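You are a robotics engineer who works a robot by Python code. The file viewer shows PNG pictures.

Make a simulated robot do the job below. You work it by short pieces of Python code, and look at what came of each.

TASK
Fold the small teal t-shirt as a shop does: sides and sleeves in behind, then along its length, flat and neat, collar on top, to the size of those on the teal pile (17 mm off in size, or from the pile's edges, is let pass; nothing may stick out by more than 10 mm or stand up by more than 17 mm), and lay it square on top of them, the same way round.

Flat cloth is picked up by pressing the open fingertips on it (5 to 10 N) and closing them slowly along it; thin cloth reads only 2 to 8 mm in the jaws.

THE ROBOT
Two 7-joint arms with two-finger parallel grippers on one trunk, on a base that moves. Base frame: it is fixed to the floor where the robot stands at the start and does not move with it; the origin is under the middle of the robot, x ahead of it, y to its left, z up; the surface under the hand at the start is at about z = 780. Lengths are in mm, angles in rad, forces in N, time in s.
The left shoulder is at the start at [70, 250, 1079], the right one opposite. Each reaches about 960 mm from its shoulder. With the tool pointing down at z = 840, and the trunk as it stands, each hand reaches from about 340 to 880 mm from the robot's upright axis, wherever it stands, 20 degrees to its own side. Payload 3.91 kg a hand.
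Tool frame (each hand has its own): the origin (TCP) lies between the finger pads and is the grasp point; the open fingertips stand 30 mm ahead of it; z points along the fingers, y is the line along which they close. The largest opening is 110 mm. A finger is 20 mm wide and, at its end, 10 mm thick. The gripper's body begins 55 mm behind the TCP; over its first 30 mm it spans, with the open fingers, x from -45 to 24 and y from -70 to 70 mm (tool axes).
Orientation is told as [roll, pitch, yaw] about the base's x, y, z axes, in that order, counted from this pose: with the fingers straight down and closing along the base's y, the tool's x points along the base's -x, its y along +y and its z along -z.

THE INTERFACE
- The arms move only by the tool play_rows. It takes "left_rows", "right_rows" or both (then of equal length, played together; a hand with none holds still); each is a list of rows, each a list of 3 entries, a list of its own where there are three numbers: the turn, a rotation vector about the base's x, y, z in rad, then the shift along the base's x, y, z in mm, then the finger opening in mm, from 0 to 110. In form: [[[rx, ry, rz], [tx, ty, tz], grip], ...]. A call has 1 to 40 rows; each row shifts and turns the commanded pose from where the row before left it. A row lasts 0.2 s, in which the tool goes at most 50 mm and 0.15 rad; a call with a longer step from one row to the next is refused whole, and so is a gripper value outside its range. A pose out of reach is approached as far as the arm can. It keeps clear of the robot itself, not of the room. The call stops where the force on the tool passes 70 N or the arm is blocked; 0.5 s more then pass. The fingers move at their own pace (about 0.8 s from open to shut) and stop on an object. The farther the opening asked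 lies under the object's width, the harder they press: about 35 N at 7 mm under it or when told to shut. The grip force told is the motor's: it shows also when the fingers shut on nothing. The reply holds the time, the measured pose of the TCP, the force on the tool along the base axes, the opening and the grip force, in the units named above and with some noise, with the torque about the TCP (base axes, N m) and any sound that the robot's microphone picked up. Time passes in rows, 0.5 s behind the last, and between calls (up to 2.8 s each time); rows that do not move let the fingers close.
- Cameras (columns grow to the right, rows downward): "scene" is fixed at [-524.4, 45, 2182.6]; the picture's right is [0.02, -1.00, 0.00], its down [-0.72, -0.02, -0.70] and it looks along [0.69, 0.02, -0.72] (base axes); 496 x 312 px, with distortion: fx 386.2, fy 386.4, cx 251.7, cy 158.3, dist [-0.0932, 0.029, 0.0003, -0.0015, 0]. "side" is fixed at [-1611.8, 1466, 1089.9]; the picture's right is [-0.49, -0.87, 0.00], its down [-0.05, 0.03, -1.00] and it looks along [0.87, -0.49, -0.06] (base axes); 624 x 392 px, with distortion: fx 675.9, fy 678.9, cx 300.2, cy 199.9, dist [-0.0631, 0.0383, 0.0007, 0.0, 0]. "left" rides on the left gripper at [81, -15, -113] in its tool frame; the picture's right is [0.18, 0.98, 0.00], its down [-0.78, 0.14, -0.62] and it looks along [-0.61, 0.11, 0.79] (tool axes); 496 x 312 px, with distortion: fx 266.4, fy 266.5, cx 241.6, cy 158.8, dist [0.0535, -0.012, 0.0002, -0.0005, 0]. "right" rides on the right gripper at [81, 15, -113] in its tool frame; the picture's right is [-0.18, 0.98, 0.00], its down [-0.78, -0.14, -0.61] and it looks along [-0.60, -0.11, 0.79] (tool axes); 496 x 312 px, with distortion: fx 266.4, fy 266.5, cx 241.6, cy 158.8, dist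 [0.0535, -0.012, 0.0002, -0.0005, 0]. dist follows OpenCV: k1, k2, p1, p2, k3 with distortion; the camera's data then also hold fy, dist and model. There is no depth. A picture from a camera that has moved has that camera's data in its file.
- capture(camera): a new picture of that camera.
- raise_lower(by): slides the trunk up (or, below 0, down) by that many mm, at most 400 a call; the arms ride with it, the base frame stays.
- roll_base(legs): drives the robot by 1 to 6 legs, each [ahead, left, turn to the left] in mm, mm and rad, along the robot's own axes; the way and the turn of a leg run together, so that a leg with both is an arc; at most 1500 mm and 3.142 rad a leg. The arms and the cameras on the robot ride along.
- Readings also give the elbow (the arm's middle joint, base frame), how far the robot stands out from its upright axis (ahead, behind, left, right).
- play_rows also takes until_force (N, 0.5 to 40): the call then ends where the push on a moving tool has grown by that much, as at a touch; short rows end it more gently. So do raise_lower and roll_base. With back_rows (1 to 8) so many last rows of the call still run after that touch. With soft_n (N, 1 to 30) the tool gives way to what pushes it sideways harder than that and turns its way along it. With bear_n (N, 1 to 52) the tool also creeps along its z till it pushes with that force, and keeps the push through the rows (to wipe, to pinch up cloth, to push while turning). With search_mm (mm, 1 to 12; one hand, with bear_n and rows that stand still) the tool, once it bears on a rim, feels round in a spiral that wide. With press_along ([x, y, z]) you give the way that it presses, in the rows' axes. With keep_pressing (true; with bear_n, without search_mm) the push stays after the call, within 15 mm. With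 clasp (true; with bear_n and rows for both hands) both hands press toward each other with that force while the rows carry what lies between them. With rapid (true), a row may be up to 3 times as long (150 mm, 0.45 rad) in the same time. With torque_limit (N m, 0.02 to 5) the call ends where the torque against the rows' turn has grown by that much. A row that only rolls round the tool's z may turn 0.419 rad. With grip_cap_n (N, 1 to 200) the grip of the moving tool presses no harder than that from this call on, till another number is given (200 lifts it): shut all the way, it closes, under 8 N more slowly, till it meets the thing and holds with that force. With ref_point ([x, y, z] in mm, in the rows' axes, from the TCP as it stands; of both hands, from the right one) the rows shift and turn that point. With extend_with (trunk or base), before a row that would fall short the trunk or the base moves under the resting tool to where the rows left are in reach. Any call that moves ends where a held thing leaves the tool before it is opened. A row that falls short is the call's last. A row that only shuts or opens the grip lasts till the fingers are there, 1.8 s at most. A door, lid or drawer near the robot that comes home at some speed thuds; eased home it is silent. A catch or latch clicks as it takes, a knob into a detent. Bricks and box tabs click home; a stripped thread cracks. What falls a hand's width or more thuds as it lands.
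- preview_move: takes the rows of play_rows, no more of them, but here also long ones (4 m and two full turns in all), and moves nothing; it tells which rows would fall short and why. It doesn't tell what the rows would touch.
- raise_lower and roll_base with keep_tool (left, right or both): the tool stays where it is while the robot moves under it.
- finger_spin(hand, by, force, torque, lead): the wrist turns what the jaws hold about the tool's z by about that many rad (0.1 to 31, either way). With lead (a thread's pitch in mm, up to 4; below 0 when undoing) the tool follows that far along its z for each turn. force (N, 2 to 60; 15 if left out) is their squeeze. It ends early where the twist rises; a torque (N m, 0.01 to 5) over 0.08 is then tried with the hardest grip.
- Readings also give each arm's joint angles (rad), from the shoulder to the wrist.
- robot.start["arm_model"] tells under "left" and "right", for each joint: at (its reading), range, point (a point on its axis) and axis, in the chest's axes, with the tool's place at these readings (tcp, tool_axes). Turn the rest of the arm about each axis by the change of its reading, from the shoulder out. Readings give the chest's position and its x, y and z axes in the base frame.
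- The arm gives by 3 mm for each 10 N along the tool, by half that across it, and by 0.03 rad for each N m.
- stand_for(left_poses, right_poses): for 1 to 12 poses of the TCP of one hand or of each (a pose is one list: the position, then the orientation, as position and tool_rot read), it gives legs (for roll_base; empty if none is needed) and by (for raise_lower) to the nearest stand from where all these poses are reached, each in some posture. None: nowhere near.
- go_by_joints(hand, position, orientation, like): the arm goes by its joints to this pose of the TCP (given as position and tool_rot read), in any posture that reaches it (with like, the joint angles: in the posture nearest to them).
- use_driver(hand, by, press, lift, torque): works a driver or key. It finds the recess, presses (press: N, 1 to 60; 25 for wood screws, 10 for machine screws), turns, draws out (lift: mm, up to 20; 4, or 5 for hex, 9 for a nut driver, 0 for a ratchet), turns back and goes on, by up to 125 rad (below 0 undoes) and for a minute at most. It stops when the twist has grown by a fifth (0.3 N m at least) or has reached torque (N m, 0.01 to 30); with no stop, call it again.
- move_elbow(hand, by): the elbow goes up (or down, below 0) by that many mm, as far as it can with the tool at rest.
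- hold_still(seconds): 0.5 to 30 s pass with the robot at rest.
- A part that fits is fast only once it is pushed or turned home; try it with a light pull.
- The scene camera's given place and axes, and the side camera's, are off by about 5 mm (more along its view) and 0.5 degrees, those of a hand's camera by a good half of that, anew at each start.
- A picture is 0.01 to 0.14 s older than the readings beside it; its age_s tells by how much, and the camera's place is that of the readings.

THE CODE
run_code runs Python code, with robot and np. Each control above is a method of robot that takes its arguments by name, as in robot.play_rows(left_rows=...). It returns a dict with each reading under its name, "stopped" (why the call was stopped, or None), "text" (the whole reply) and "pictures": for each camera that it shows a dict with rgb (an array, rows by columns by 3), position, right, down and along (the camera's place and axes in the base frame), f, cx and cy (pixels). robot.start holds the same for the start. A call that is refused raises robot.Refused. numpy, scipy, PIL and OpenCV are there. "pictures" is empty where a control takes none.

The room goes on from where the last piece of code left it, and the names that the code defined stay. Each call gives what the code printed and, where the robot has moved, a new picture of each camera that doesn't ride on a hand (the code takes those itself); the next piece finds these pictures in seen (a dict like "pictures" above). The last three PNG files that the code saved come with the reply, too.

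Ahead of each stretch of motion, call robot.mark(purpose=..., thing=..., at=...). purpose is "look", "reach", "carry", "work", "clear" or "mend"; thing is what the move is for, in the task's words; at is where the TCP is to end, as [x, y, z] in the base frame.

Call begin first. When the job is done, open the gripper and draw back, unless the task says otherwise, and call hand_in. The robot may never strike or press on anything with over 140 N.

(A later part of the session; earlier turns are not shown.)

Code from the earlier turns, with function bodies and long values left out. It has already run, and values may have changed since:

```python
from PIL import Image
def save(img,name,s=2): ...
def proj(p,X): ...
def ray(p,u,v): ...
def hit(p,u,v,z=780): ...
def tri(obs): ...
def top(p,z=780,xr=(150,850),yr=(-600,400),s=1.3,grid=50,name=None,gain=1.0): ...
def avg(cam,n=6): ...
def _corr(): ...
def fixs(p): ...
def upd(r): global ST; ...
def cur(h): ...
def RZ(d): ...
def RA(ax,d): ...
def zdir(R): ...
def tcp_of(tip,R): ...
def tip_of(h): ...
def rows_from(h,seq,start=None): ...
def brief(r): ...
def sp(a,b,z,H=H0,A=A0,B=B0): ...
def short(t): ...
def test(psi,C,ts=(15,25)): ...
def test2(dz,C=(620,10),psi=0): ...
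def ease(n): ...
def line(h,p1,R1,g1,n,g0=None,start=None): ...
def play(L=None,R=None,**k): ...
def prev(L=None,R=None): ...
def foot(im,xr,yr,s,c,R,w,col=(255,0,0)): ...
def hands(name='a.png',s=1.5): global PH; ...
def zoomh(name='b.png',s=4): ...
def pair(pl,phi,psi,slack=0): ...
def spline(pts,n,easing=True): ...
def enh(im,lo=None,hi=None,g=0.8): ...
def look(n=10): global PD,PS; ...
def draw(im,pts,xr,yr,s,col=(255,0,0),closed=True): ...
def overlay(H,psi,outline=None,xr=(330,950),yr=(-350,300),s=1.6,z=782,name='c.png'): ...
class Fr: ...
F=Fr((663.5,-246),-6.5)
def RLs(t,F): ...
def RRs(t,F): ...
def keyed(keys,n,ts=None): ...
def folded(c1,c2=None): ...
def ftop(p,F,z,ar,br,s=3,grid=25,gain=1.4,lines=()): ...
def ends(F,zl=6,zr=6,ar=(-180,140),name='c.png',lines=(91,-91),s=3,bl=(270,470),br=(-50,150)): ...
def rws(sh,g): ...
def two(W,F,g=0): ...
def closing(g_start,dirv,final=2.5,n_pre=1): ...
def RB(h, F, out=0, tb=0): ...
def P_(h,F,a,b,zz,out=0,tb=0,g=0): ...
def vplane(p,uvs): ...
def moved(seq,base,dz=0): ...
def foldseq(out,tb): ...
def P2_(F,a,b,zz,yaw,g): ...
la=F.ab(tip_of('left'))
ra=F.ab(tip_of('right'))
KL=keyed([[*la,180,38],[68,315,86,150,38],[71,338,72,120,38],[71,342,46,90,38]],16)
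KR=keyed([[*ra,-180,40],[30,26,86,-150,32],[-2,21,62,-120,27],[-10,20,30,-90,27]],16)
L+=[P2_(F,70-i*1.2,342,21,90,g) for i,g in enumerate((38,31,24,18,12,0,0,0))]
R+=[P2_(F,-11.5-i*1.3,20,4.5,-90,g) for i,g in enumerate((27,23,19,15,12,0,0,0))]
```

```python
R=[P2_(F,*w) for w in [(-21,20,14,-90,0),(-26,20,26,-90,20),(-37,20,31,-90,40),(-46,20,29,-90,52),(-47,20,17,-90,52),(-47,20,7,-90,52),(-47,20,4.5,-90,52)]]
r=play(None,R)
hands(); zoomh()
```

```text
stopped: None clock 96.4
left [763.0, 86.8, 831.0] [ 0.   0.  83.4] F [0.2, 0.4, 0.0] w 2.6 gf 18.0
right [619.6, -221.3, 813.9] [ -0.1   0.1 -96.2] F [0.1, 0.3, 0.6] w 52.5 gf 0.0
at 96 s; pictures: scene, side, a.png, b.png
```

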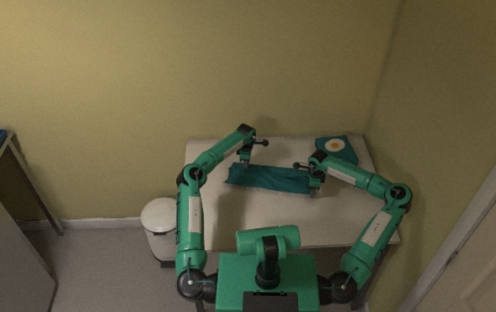

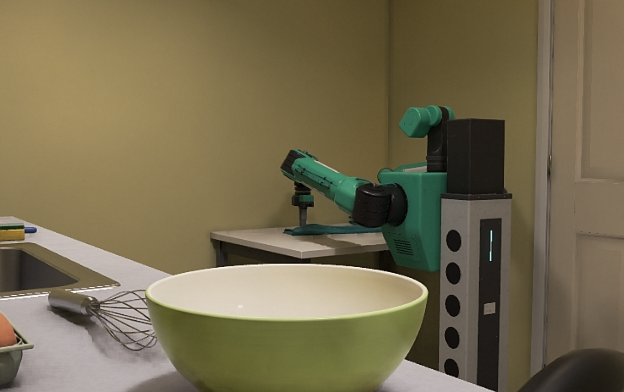

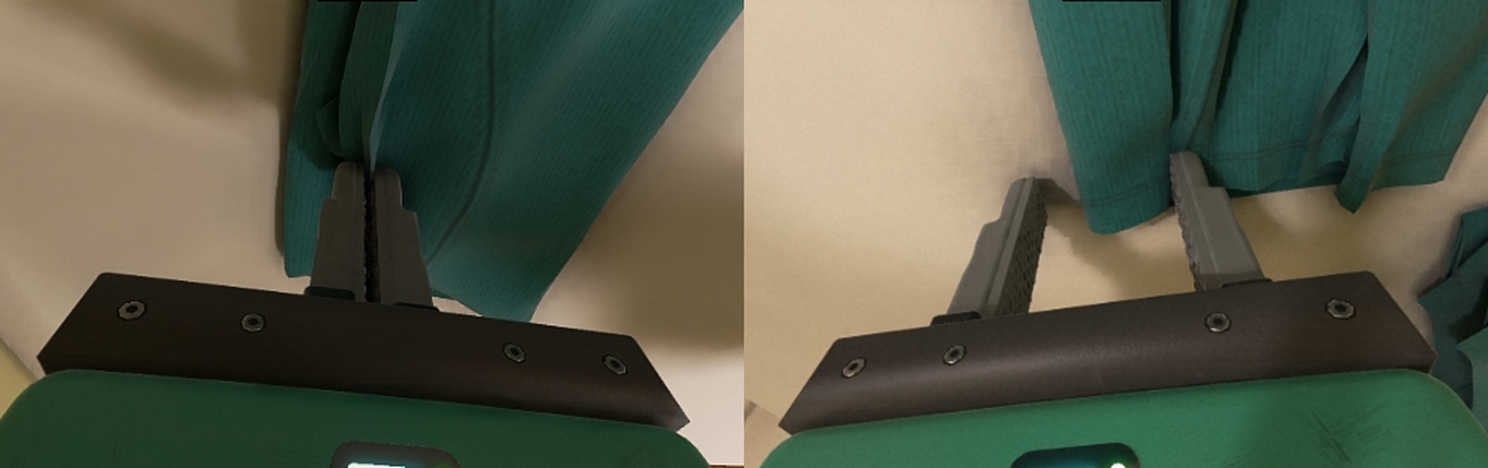

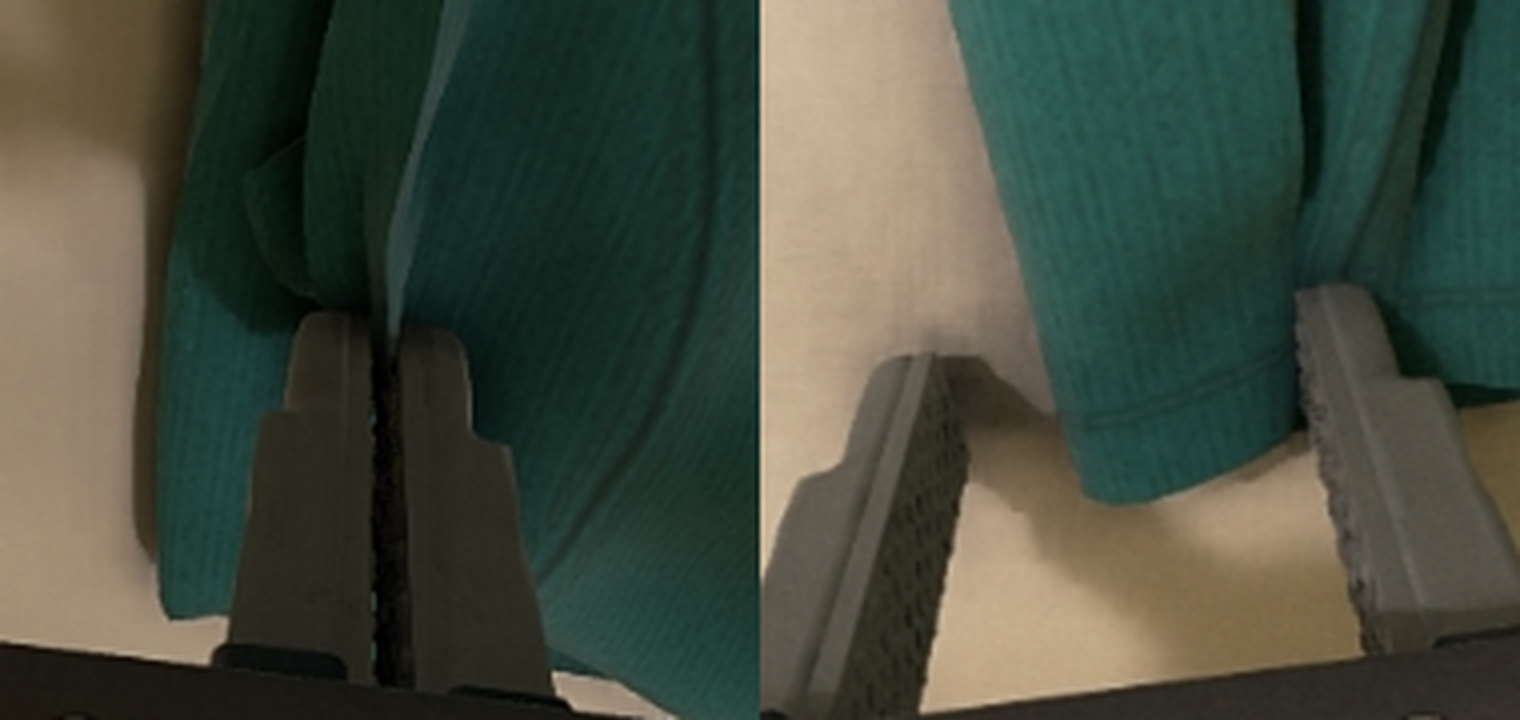

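```python
R=[P2_(F,-47+i*0.6,20,6.5,-90,g) for i,g in enumerate((46,39,32,25,18,12,0,0,0))]
r=play(None,R)
if r['right_width']>1.2:
    robot.mark(purpose='mend',thing='small teal t-shirt (lay the near fold out to the pile\'s width)',at=np.round(F.p(-110,338,100)).tolist())
    la=F.ab(tip_of('left')); ra=F.ab(tip_of('right'))
    K=[[*la,0,*ra,0],[42,341,55,0,-46,19,13,0],[0,340,92,0,-52,18,18,0],[-45,339,108,0,-60,18,20,0]]
    L,R=two(keyed(K,9),F); r=play(L,R)
hands(); look(); ends(F,ar=(-150,130),bl=(230,470))
```

```text
stopped: None clock 99.8
left [762.9, 86.8, 831.1] [ 0.   0.  83.4] F [0.1, 0.0, -0.1] w 2.6 gf 17.9
right [623.4, -221.4, 817.2] [  0.1  -0.1 -96.7] F [-0.3, 0.5, 0.8] w 5.9 gf 24.1
stopped: None clock 102.2
left [657.4, 96.9, 917.4] [-0.1  0.  83.4] F [0.2, 0.0, -0.2] w 2.6 gf 17.7
right [606.4, -220.7, 829.7] [  0.    0.  -96.3] F [0.2, 0.3, -0.1] w 5.9 gf 23.6
at 102 s; pictures: scene, side, a.png, b.png, c.png
```

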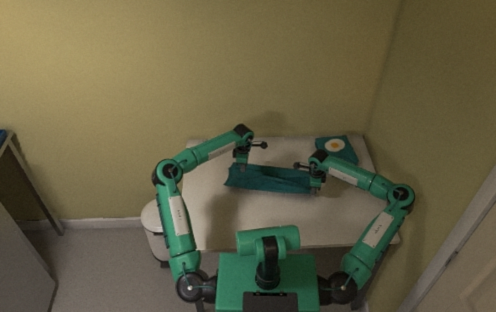

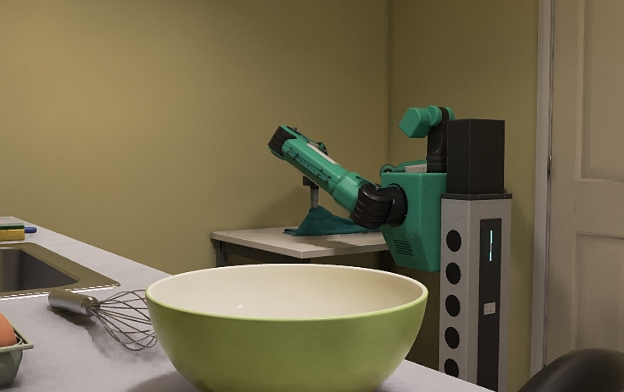

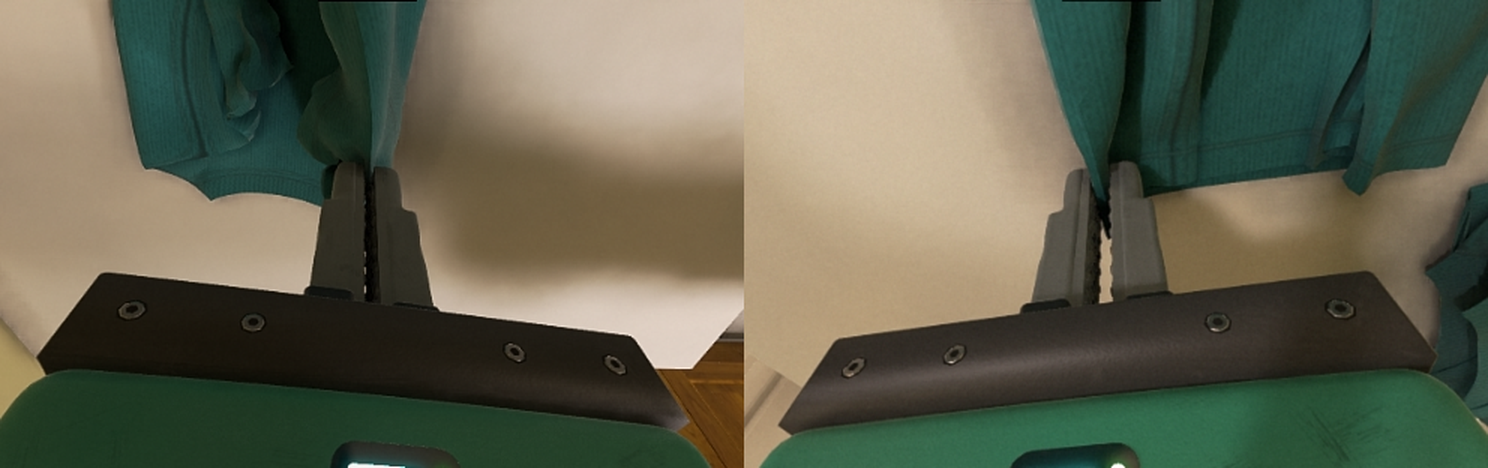

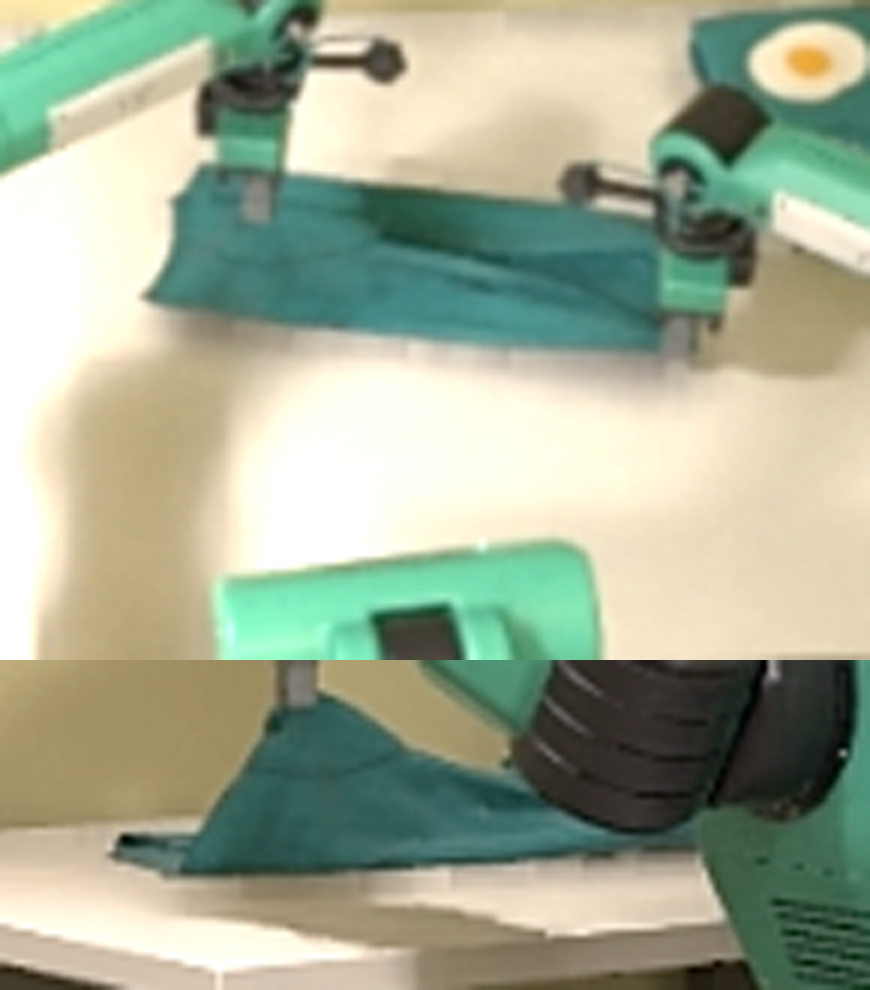

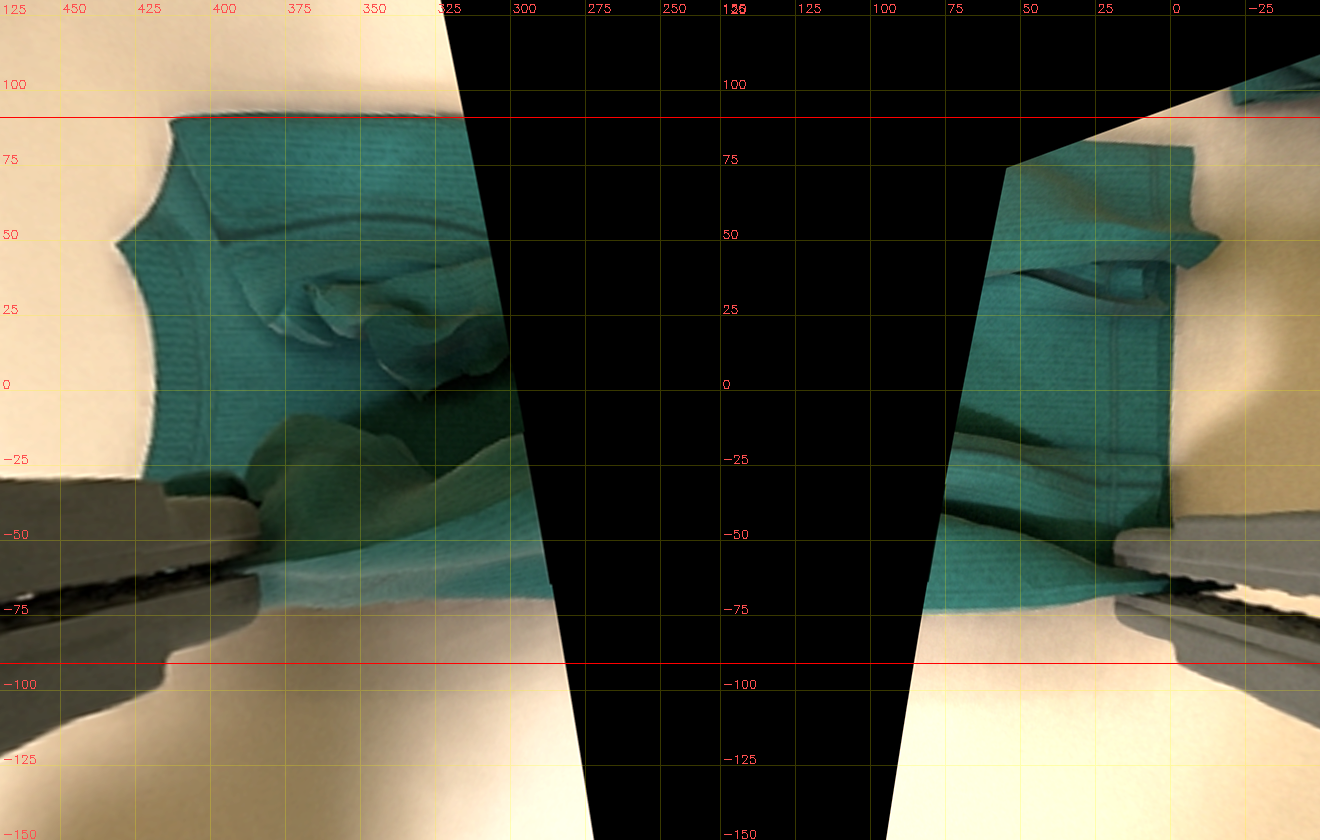

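```python
la=F.ab(tip_of('left')); ra=F.ab(tip_of('right'))
K=[[*la,0,*ra,0],[-85,338,96,0,-73,18,18,0],[-118,337,68,0,-82,18,13,0],[-130,337,54,0,-85,18,11,0]]
L,R=two(keyed(K,7),F); r=play(L,R)
hands(); look(); ends(F,ar=(-170,110),bl=(230,470))
```

```text
stopped: None clock 104.0
left [571.8, 103.0, 864.1] [ 0.   0.  83.4] F [-0.3, 0.2, -0.4] w 2.6 gf 17.6
right [581.1, -219.1, 821.2] [  0.    0.  -96.2] F [0.3, 0.5, -0.1] w 5.9 gf 23.7
at 105 s; pictures: scene, side, a.png, b.png, c.png
```

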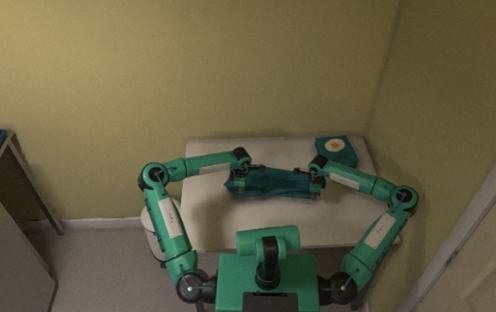

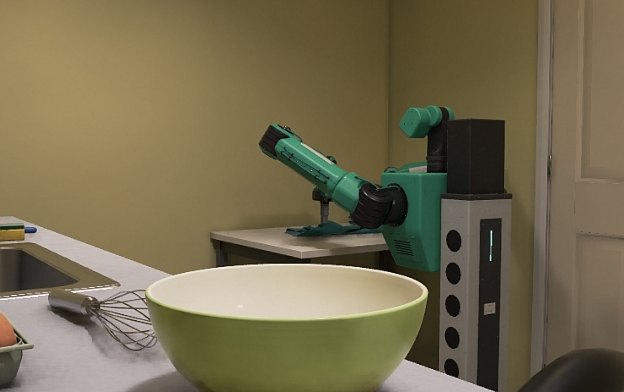

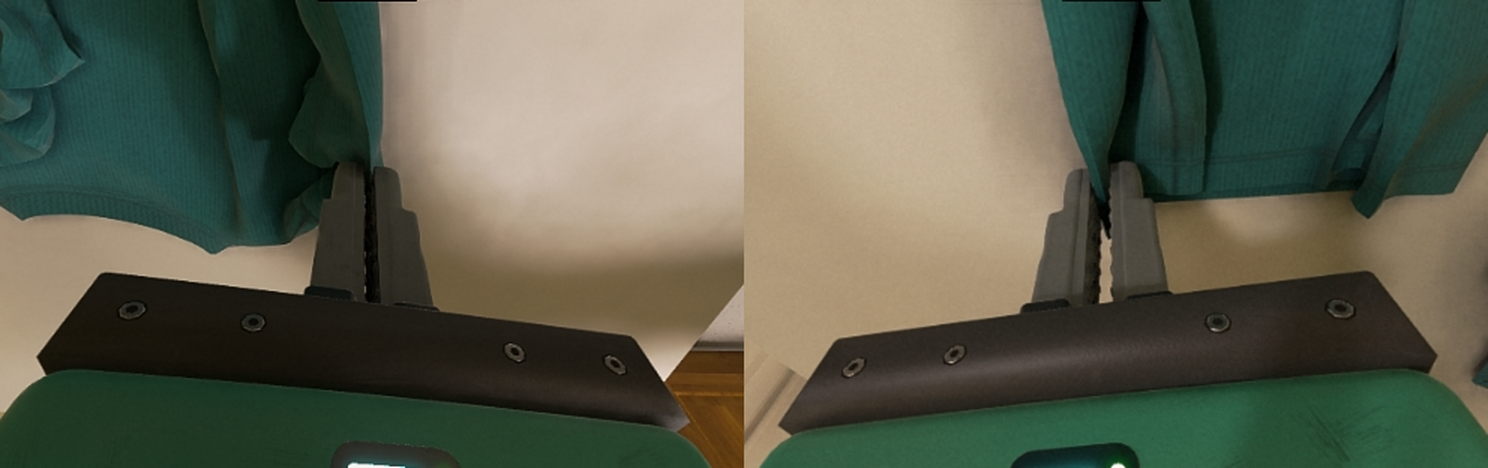

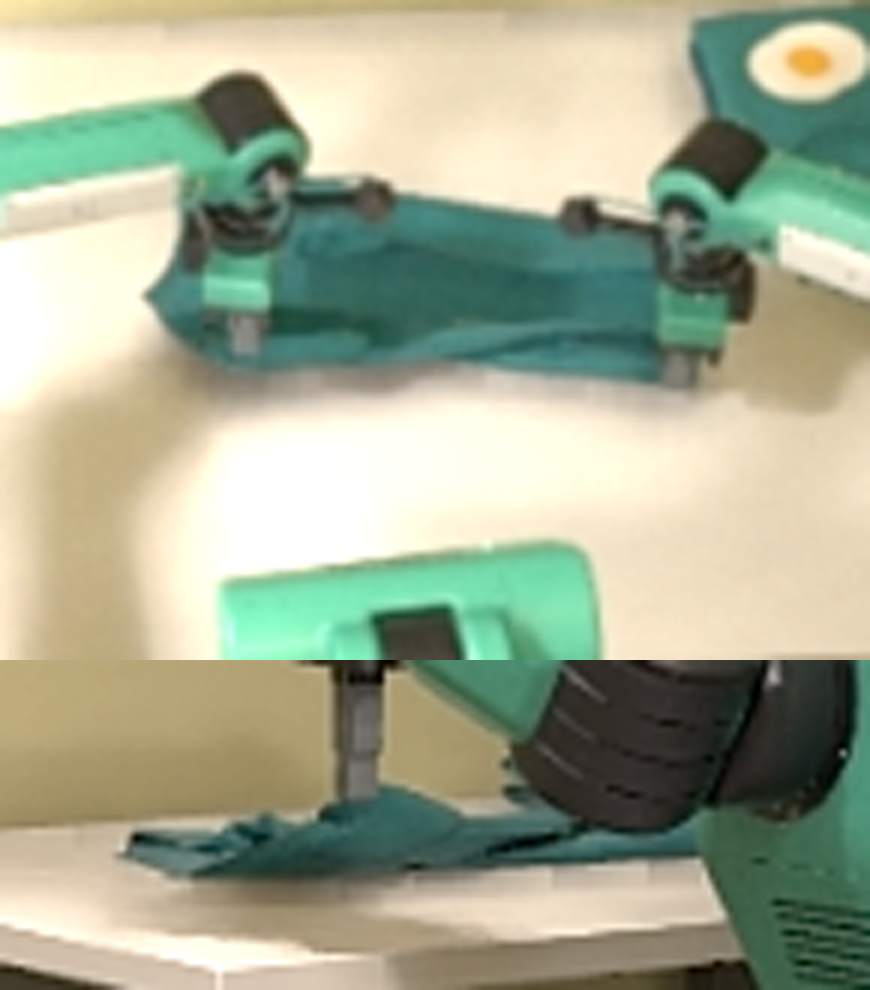

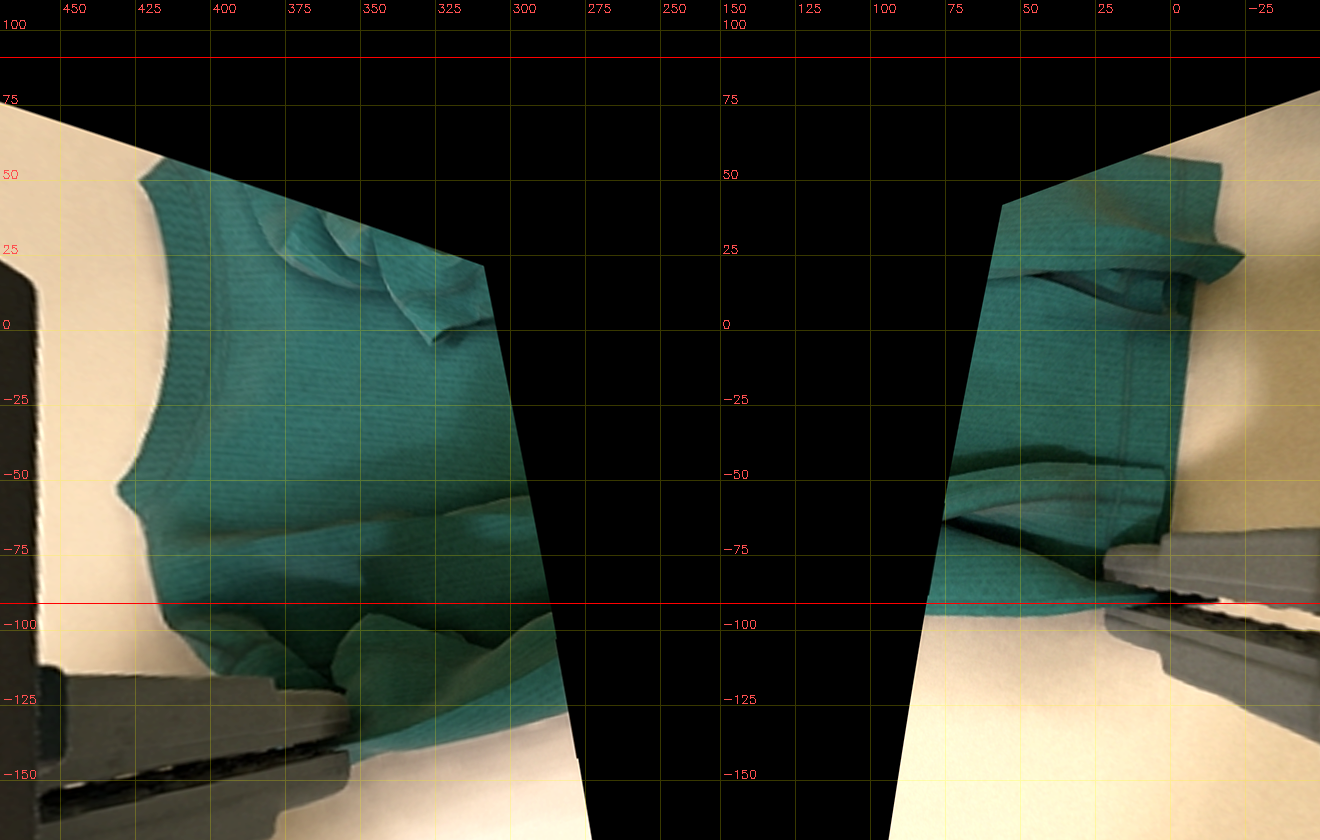

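```python
robot.mark(purpose='mend',thing='small teal t-shirt (fold the near side in again at the pile\'s width)',at=np.round(F.p(-18,338,55)).tolist())
la=F.ab(tip_of('left')); ra=F.ab(tip_of('right'))
K=[[*la,0,*ra,0],[-108,337,68,0,-86,18,12,9],[-86,337,72,0,-87,18,12,18],[-56,337,54,0,-88,18,13,28],[-34,337,38,0,-89,18,13,36],[-24,337,30,0,-89,18,13,40]]
L,R=two(keyed(K,12),F)
if prev(L,R): r=play(L,R)
hands(); look(); ends(F,ar=(-170,110),bl=(230,470))
```

```text
every row is in reach
stopped: None clock 107.5
left [678.4, 91.9, 840.4] [ 0.   0.  83.4] F [0.2, -0.1, 0.1] w 2.6 gf 17.8
right [557.1, -215.9, 815.3] [ 40.3   0.1 -96.6] F [0.3, 0.3, -0.1] w 5.5 gf 21.7
at 108 s; pictures: scene, side, a.png, b.png, c.png
```

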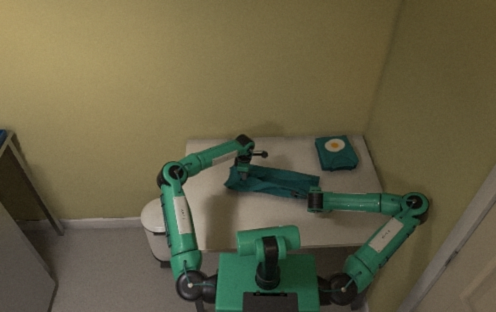

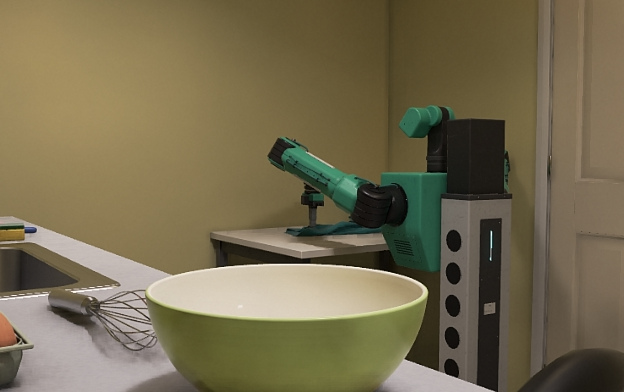

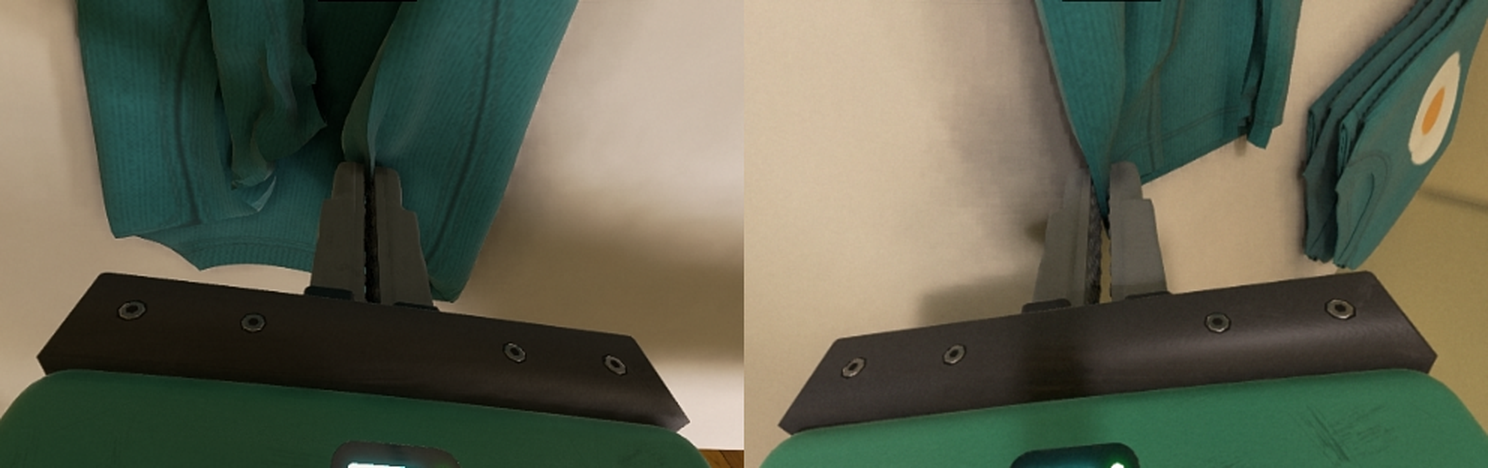

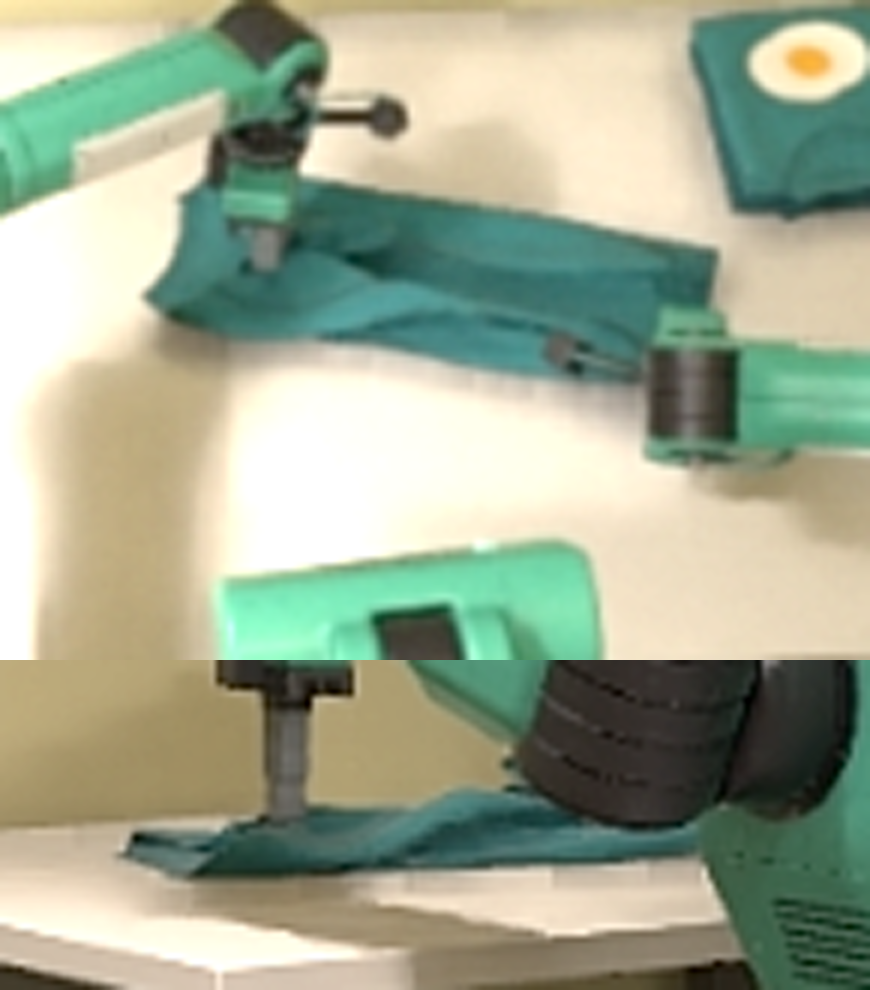

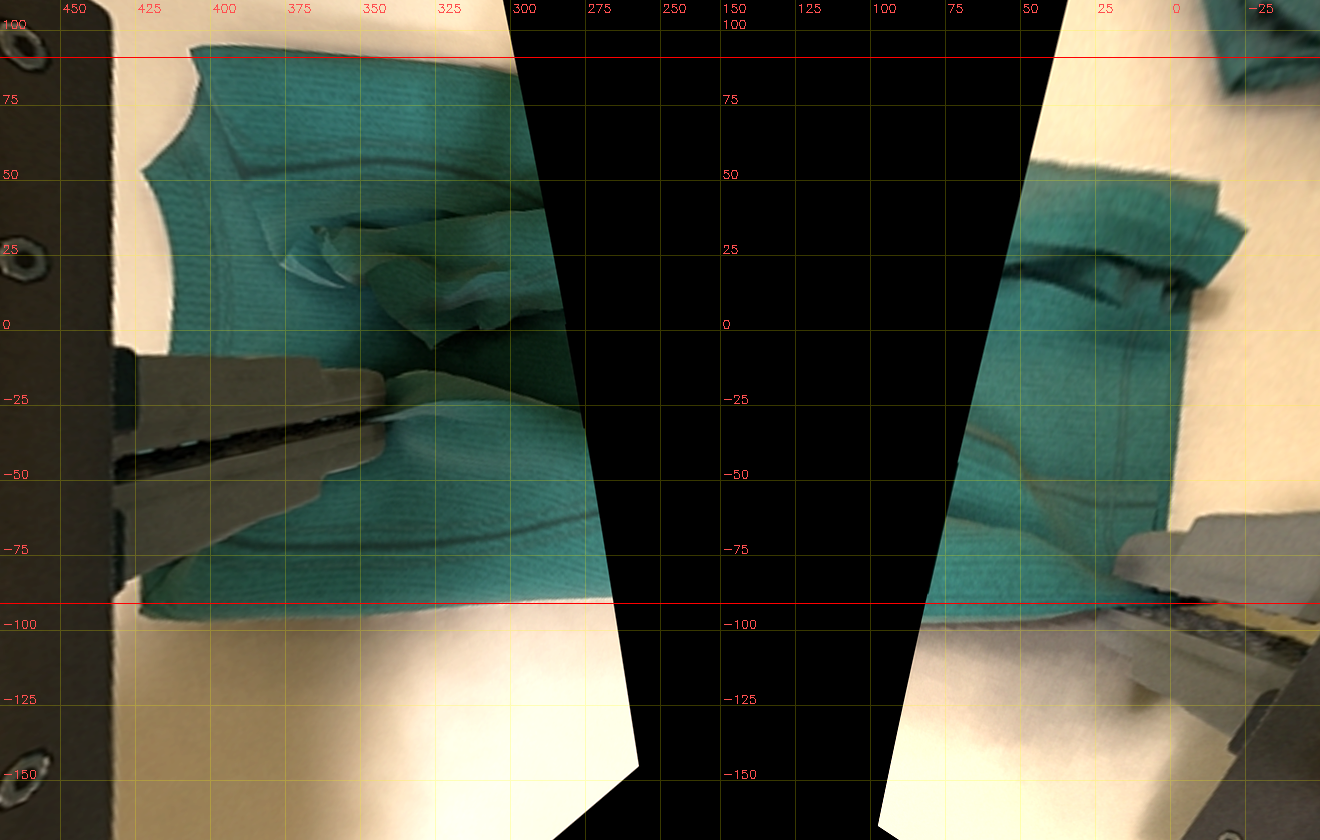

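```python
PILE1=avg('right',4); PILES=avg('scene',16)
robot.mark(purpose='clear',thing='small teal t-shirt (let go of the hem roll)',at=np.round(F.p(-90,60,150)).tolist())
ra=F.ab(tip_of('right'))
seq=[[-89,18,15,40,14],[-90,18,17,40,20],[-100,18,28,40,20],[-114,18,44,38,20],[-122,22,62,32,24],[-122,32,82,24,28],[-114,46,100,16,32],[-102,60,114,8,36],[-92,70,122,0,40]]
R=[(tcp_of(F.p(*w[:3]),RRs(w[3],F)),RRs(w[3],F),w[4]) for w in seq]
r=play(None,R)
hands(); look(); ends(F,ar=(-170,110),bl=(230,470),br=(-50,190))
```

```text
stopped: None clock 110.4
left [678.4, 92.0, 840.6] [ 0.   0.  83.4] F [0.3, 0.3, 0.3] w 2.6 gf 18.0
right [581.0, -165.2, 933.3] [ -0.5   0.2 -96.7] F [0.0, 0.2, 0.1] w 40.0 gf 0.1
at 114 s; pictures: scene, side, a.png, b.png, c.png
```

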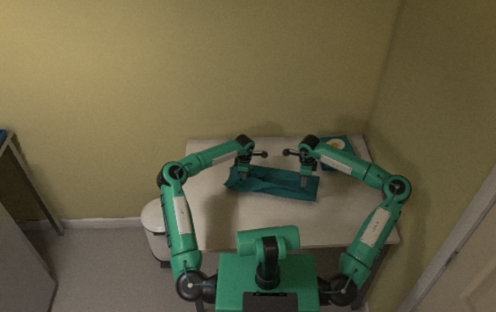

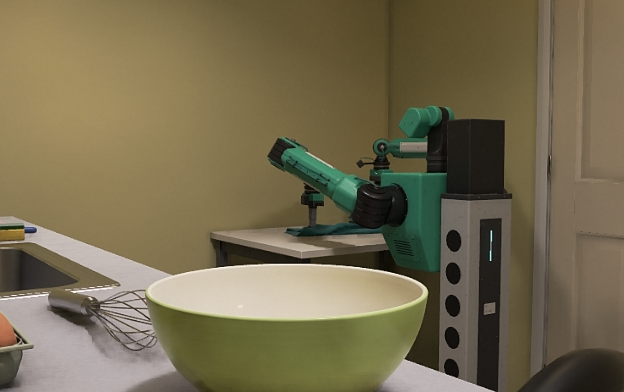

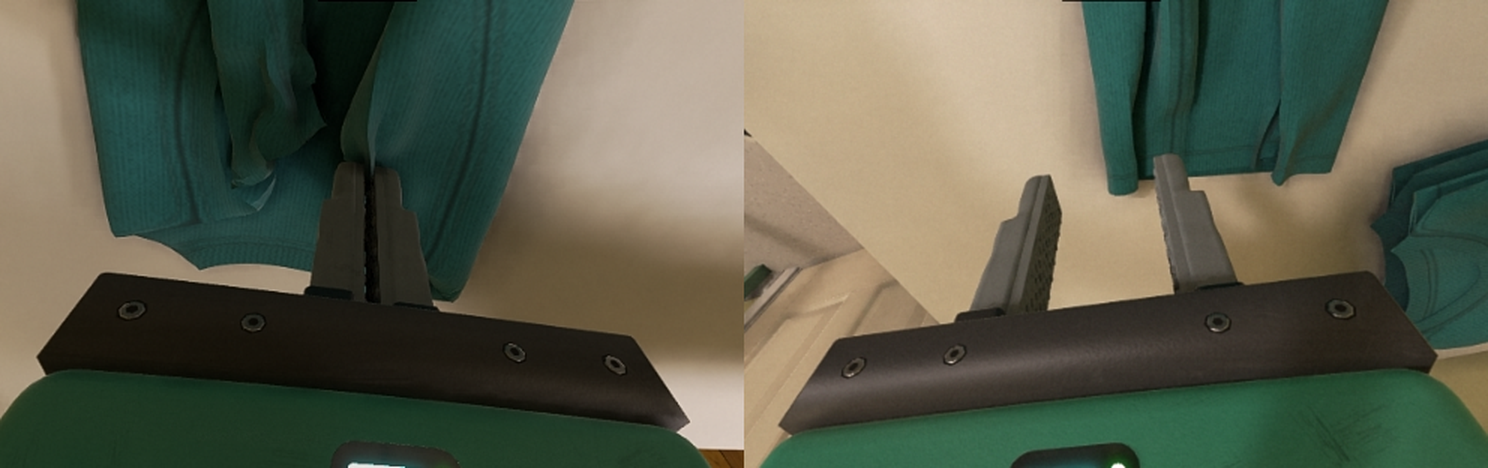

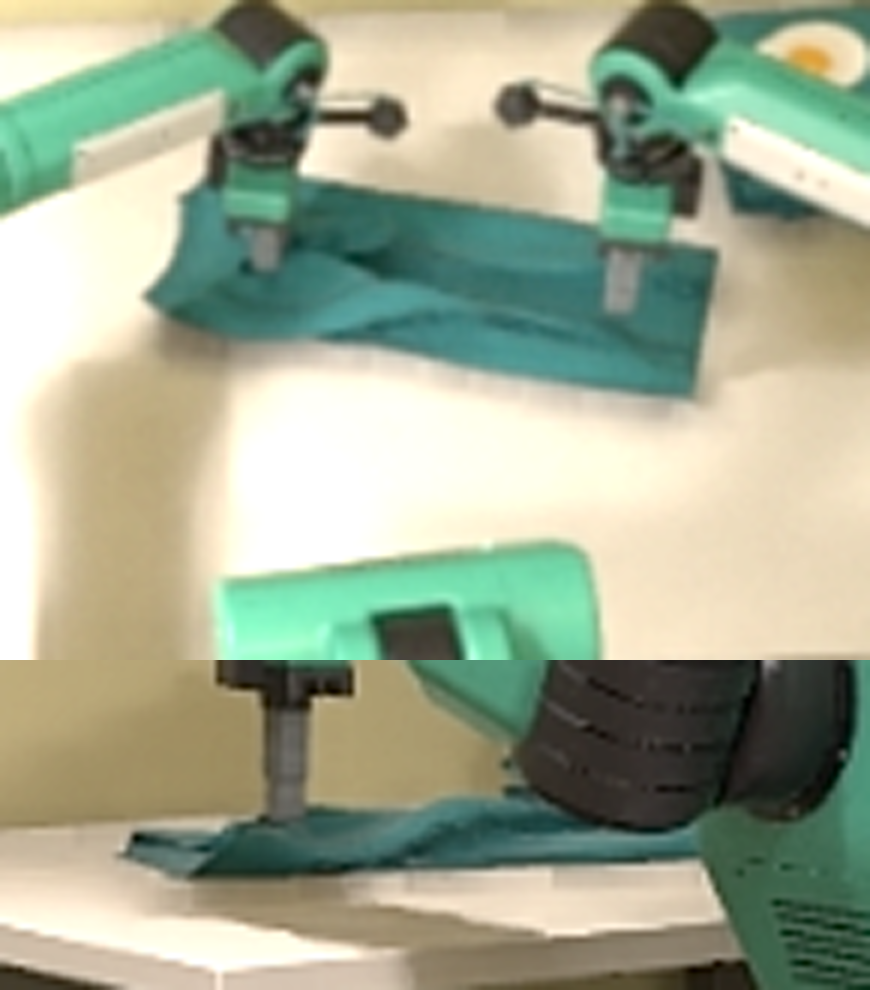

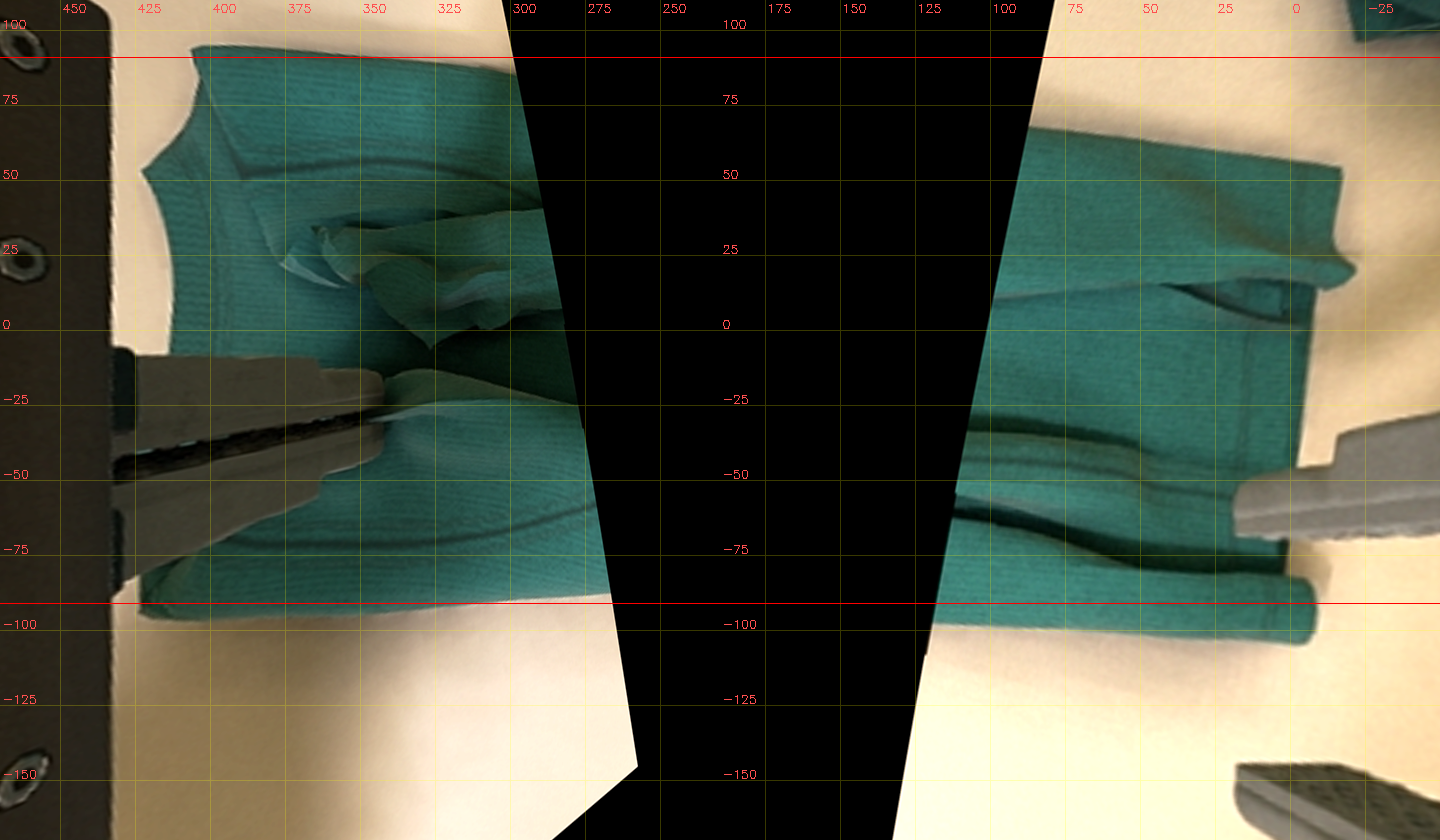

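```python
F1=F
F=Fr(F1.p(-29,-4,0)[:2],-11)
la=F.ab(tip_of('left')); ra=F.ab(tip_of('right')); print(la,ra)
robot.mark(purpose='mend',thing='small teal t-shirt (open the near side to fold it afresh)',at=np.round(F.p(-176,341,45)).tolist())
n=15
KL=keyed([[*la,94.5,0],[-48,340,66,93,0],[-92,341,80,92,0],[-140,341,52,91,0],[-174,341,15,90,0]],n)
KR=keyed([[*ra,-85.5,40],[-55,58,104,-87,28],[-38,38,74,-88,16],[-26,25,44,-89,10],[-23,23,22,-90,10]],n)
L=[P2_(F,*w) for w in KL]; R=[P2_(F,*w) for w in KR]
if prev(L,R): r=play(L,R)
hands(); look(); ends(F,ar=(-220,110),bl=(230,470),br=(-50,130))
```

```text
[-21.3 340.9  30.6] [-68.1  69.9 123.3]
every row is in reach
stopped: None clock 117.0
left [527.9, 121.2, 824.7] [-0.2 -0.1 79.2] F [0.7, -0.4, 0.7] w 2.6 gf 17.6
right [616.2, -220.5, 831.4] [ 2.000e-01 -1.000e-01 -1.007e+02] F [0.2, 0.3, 0.1] w 10.4 gf 0.1
at 118 s; pictures: scene, side, a.png, b.png, c.png
```

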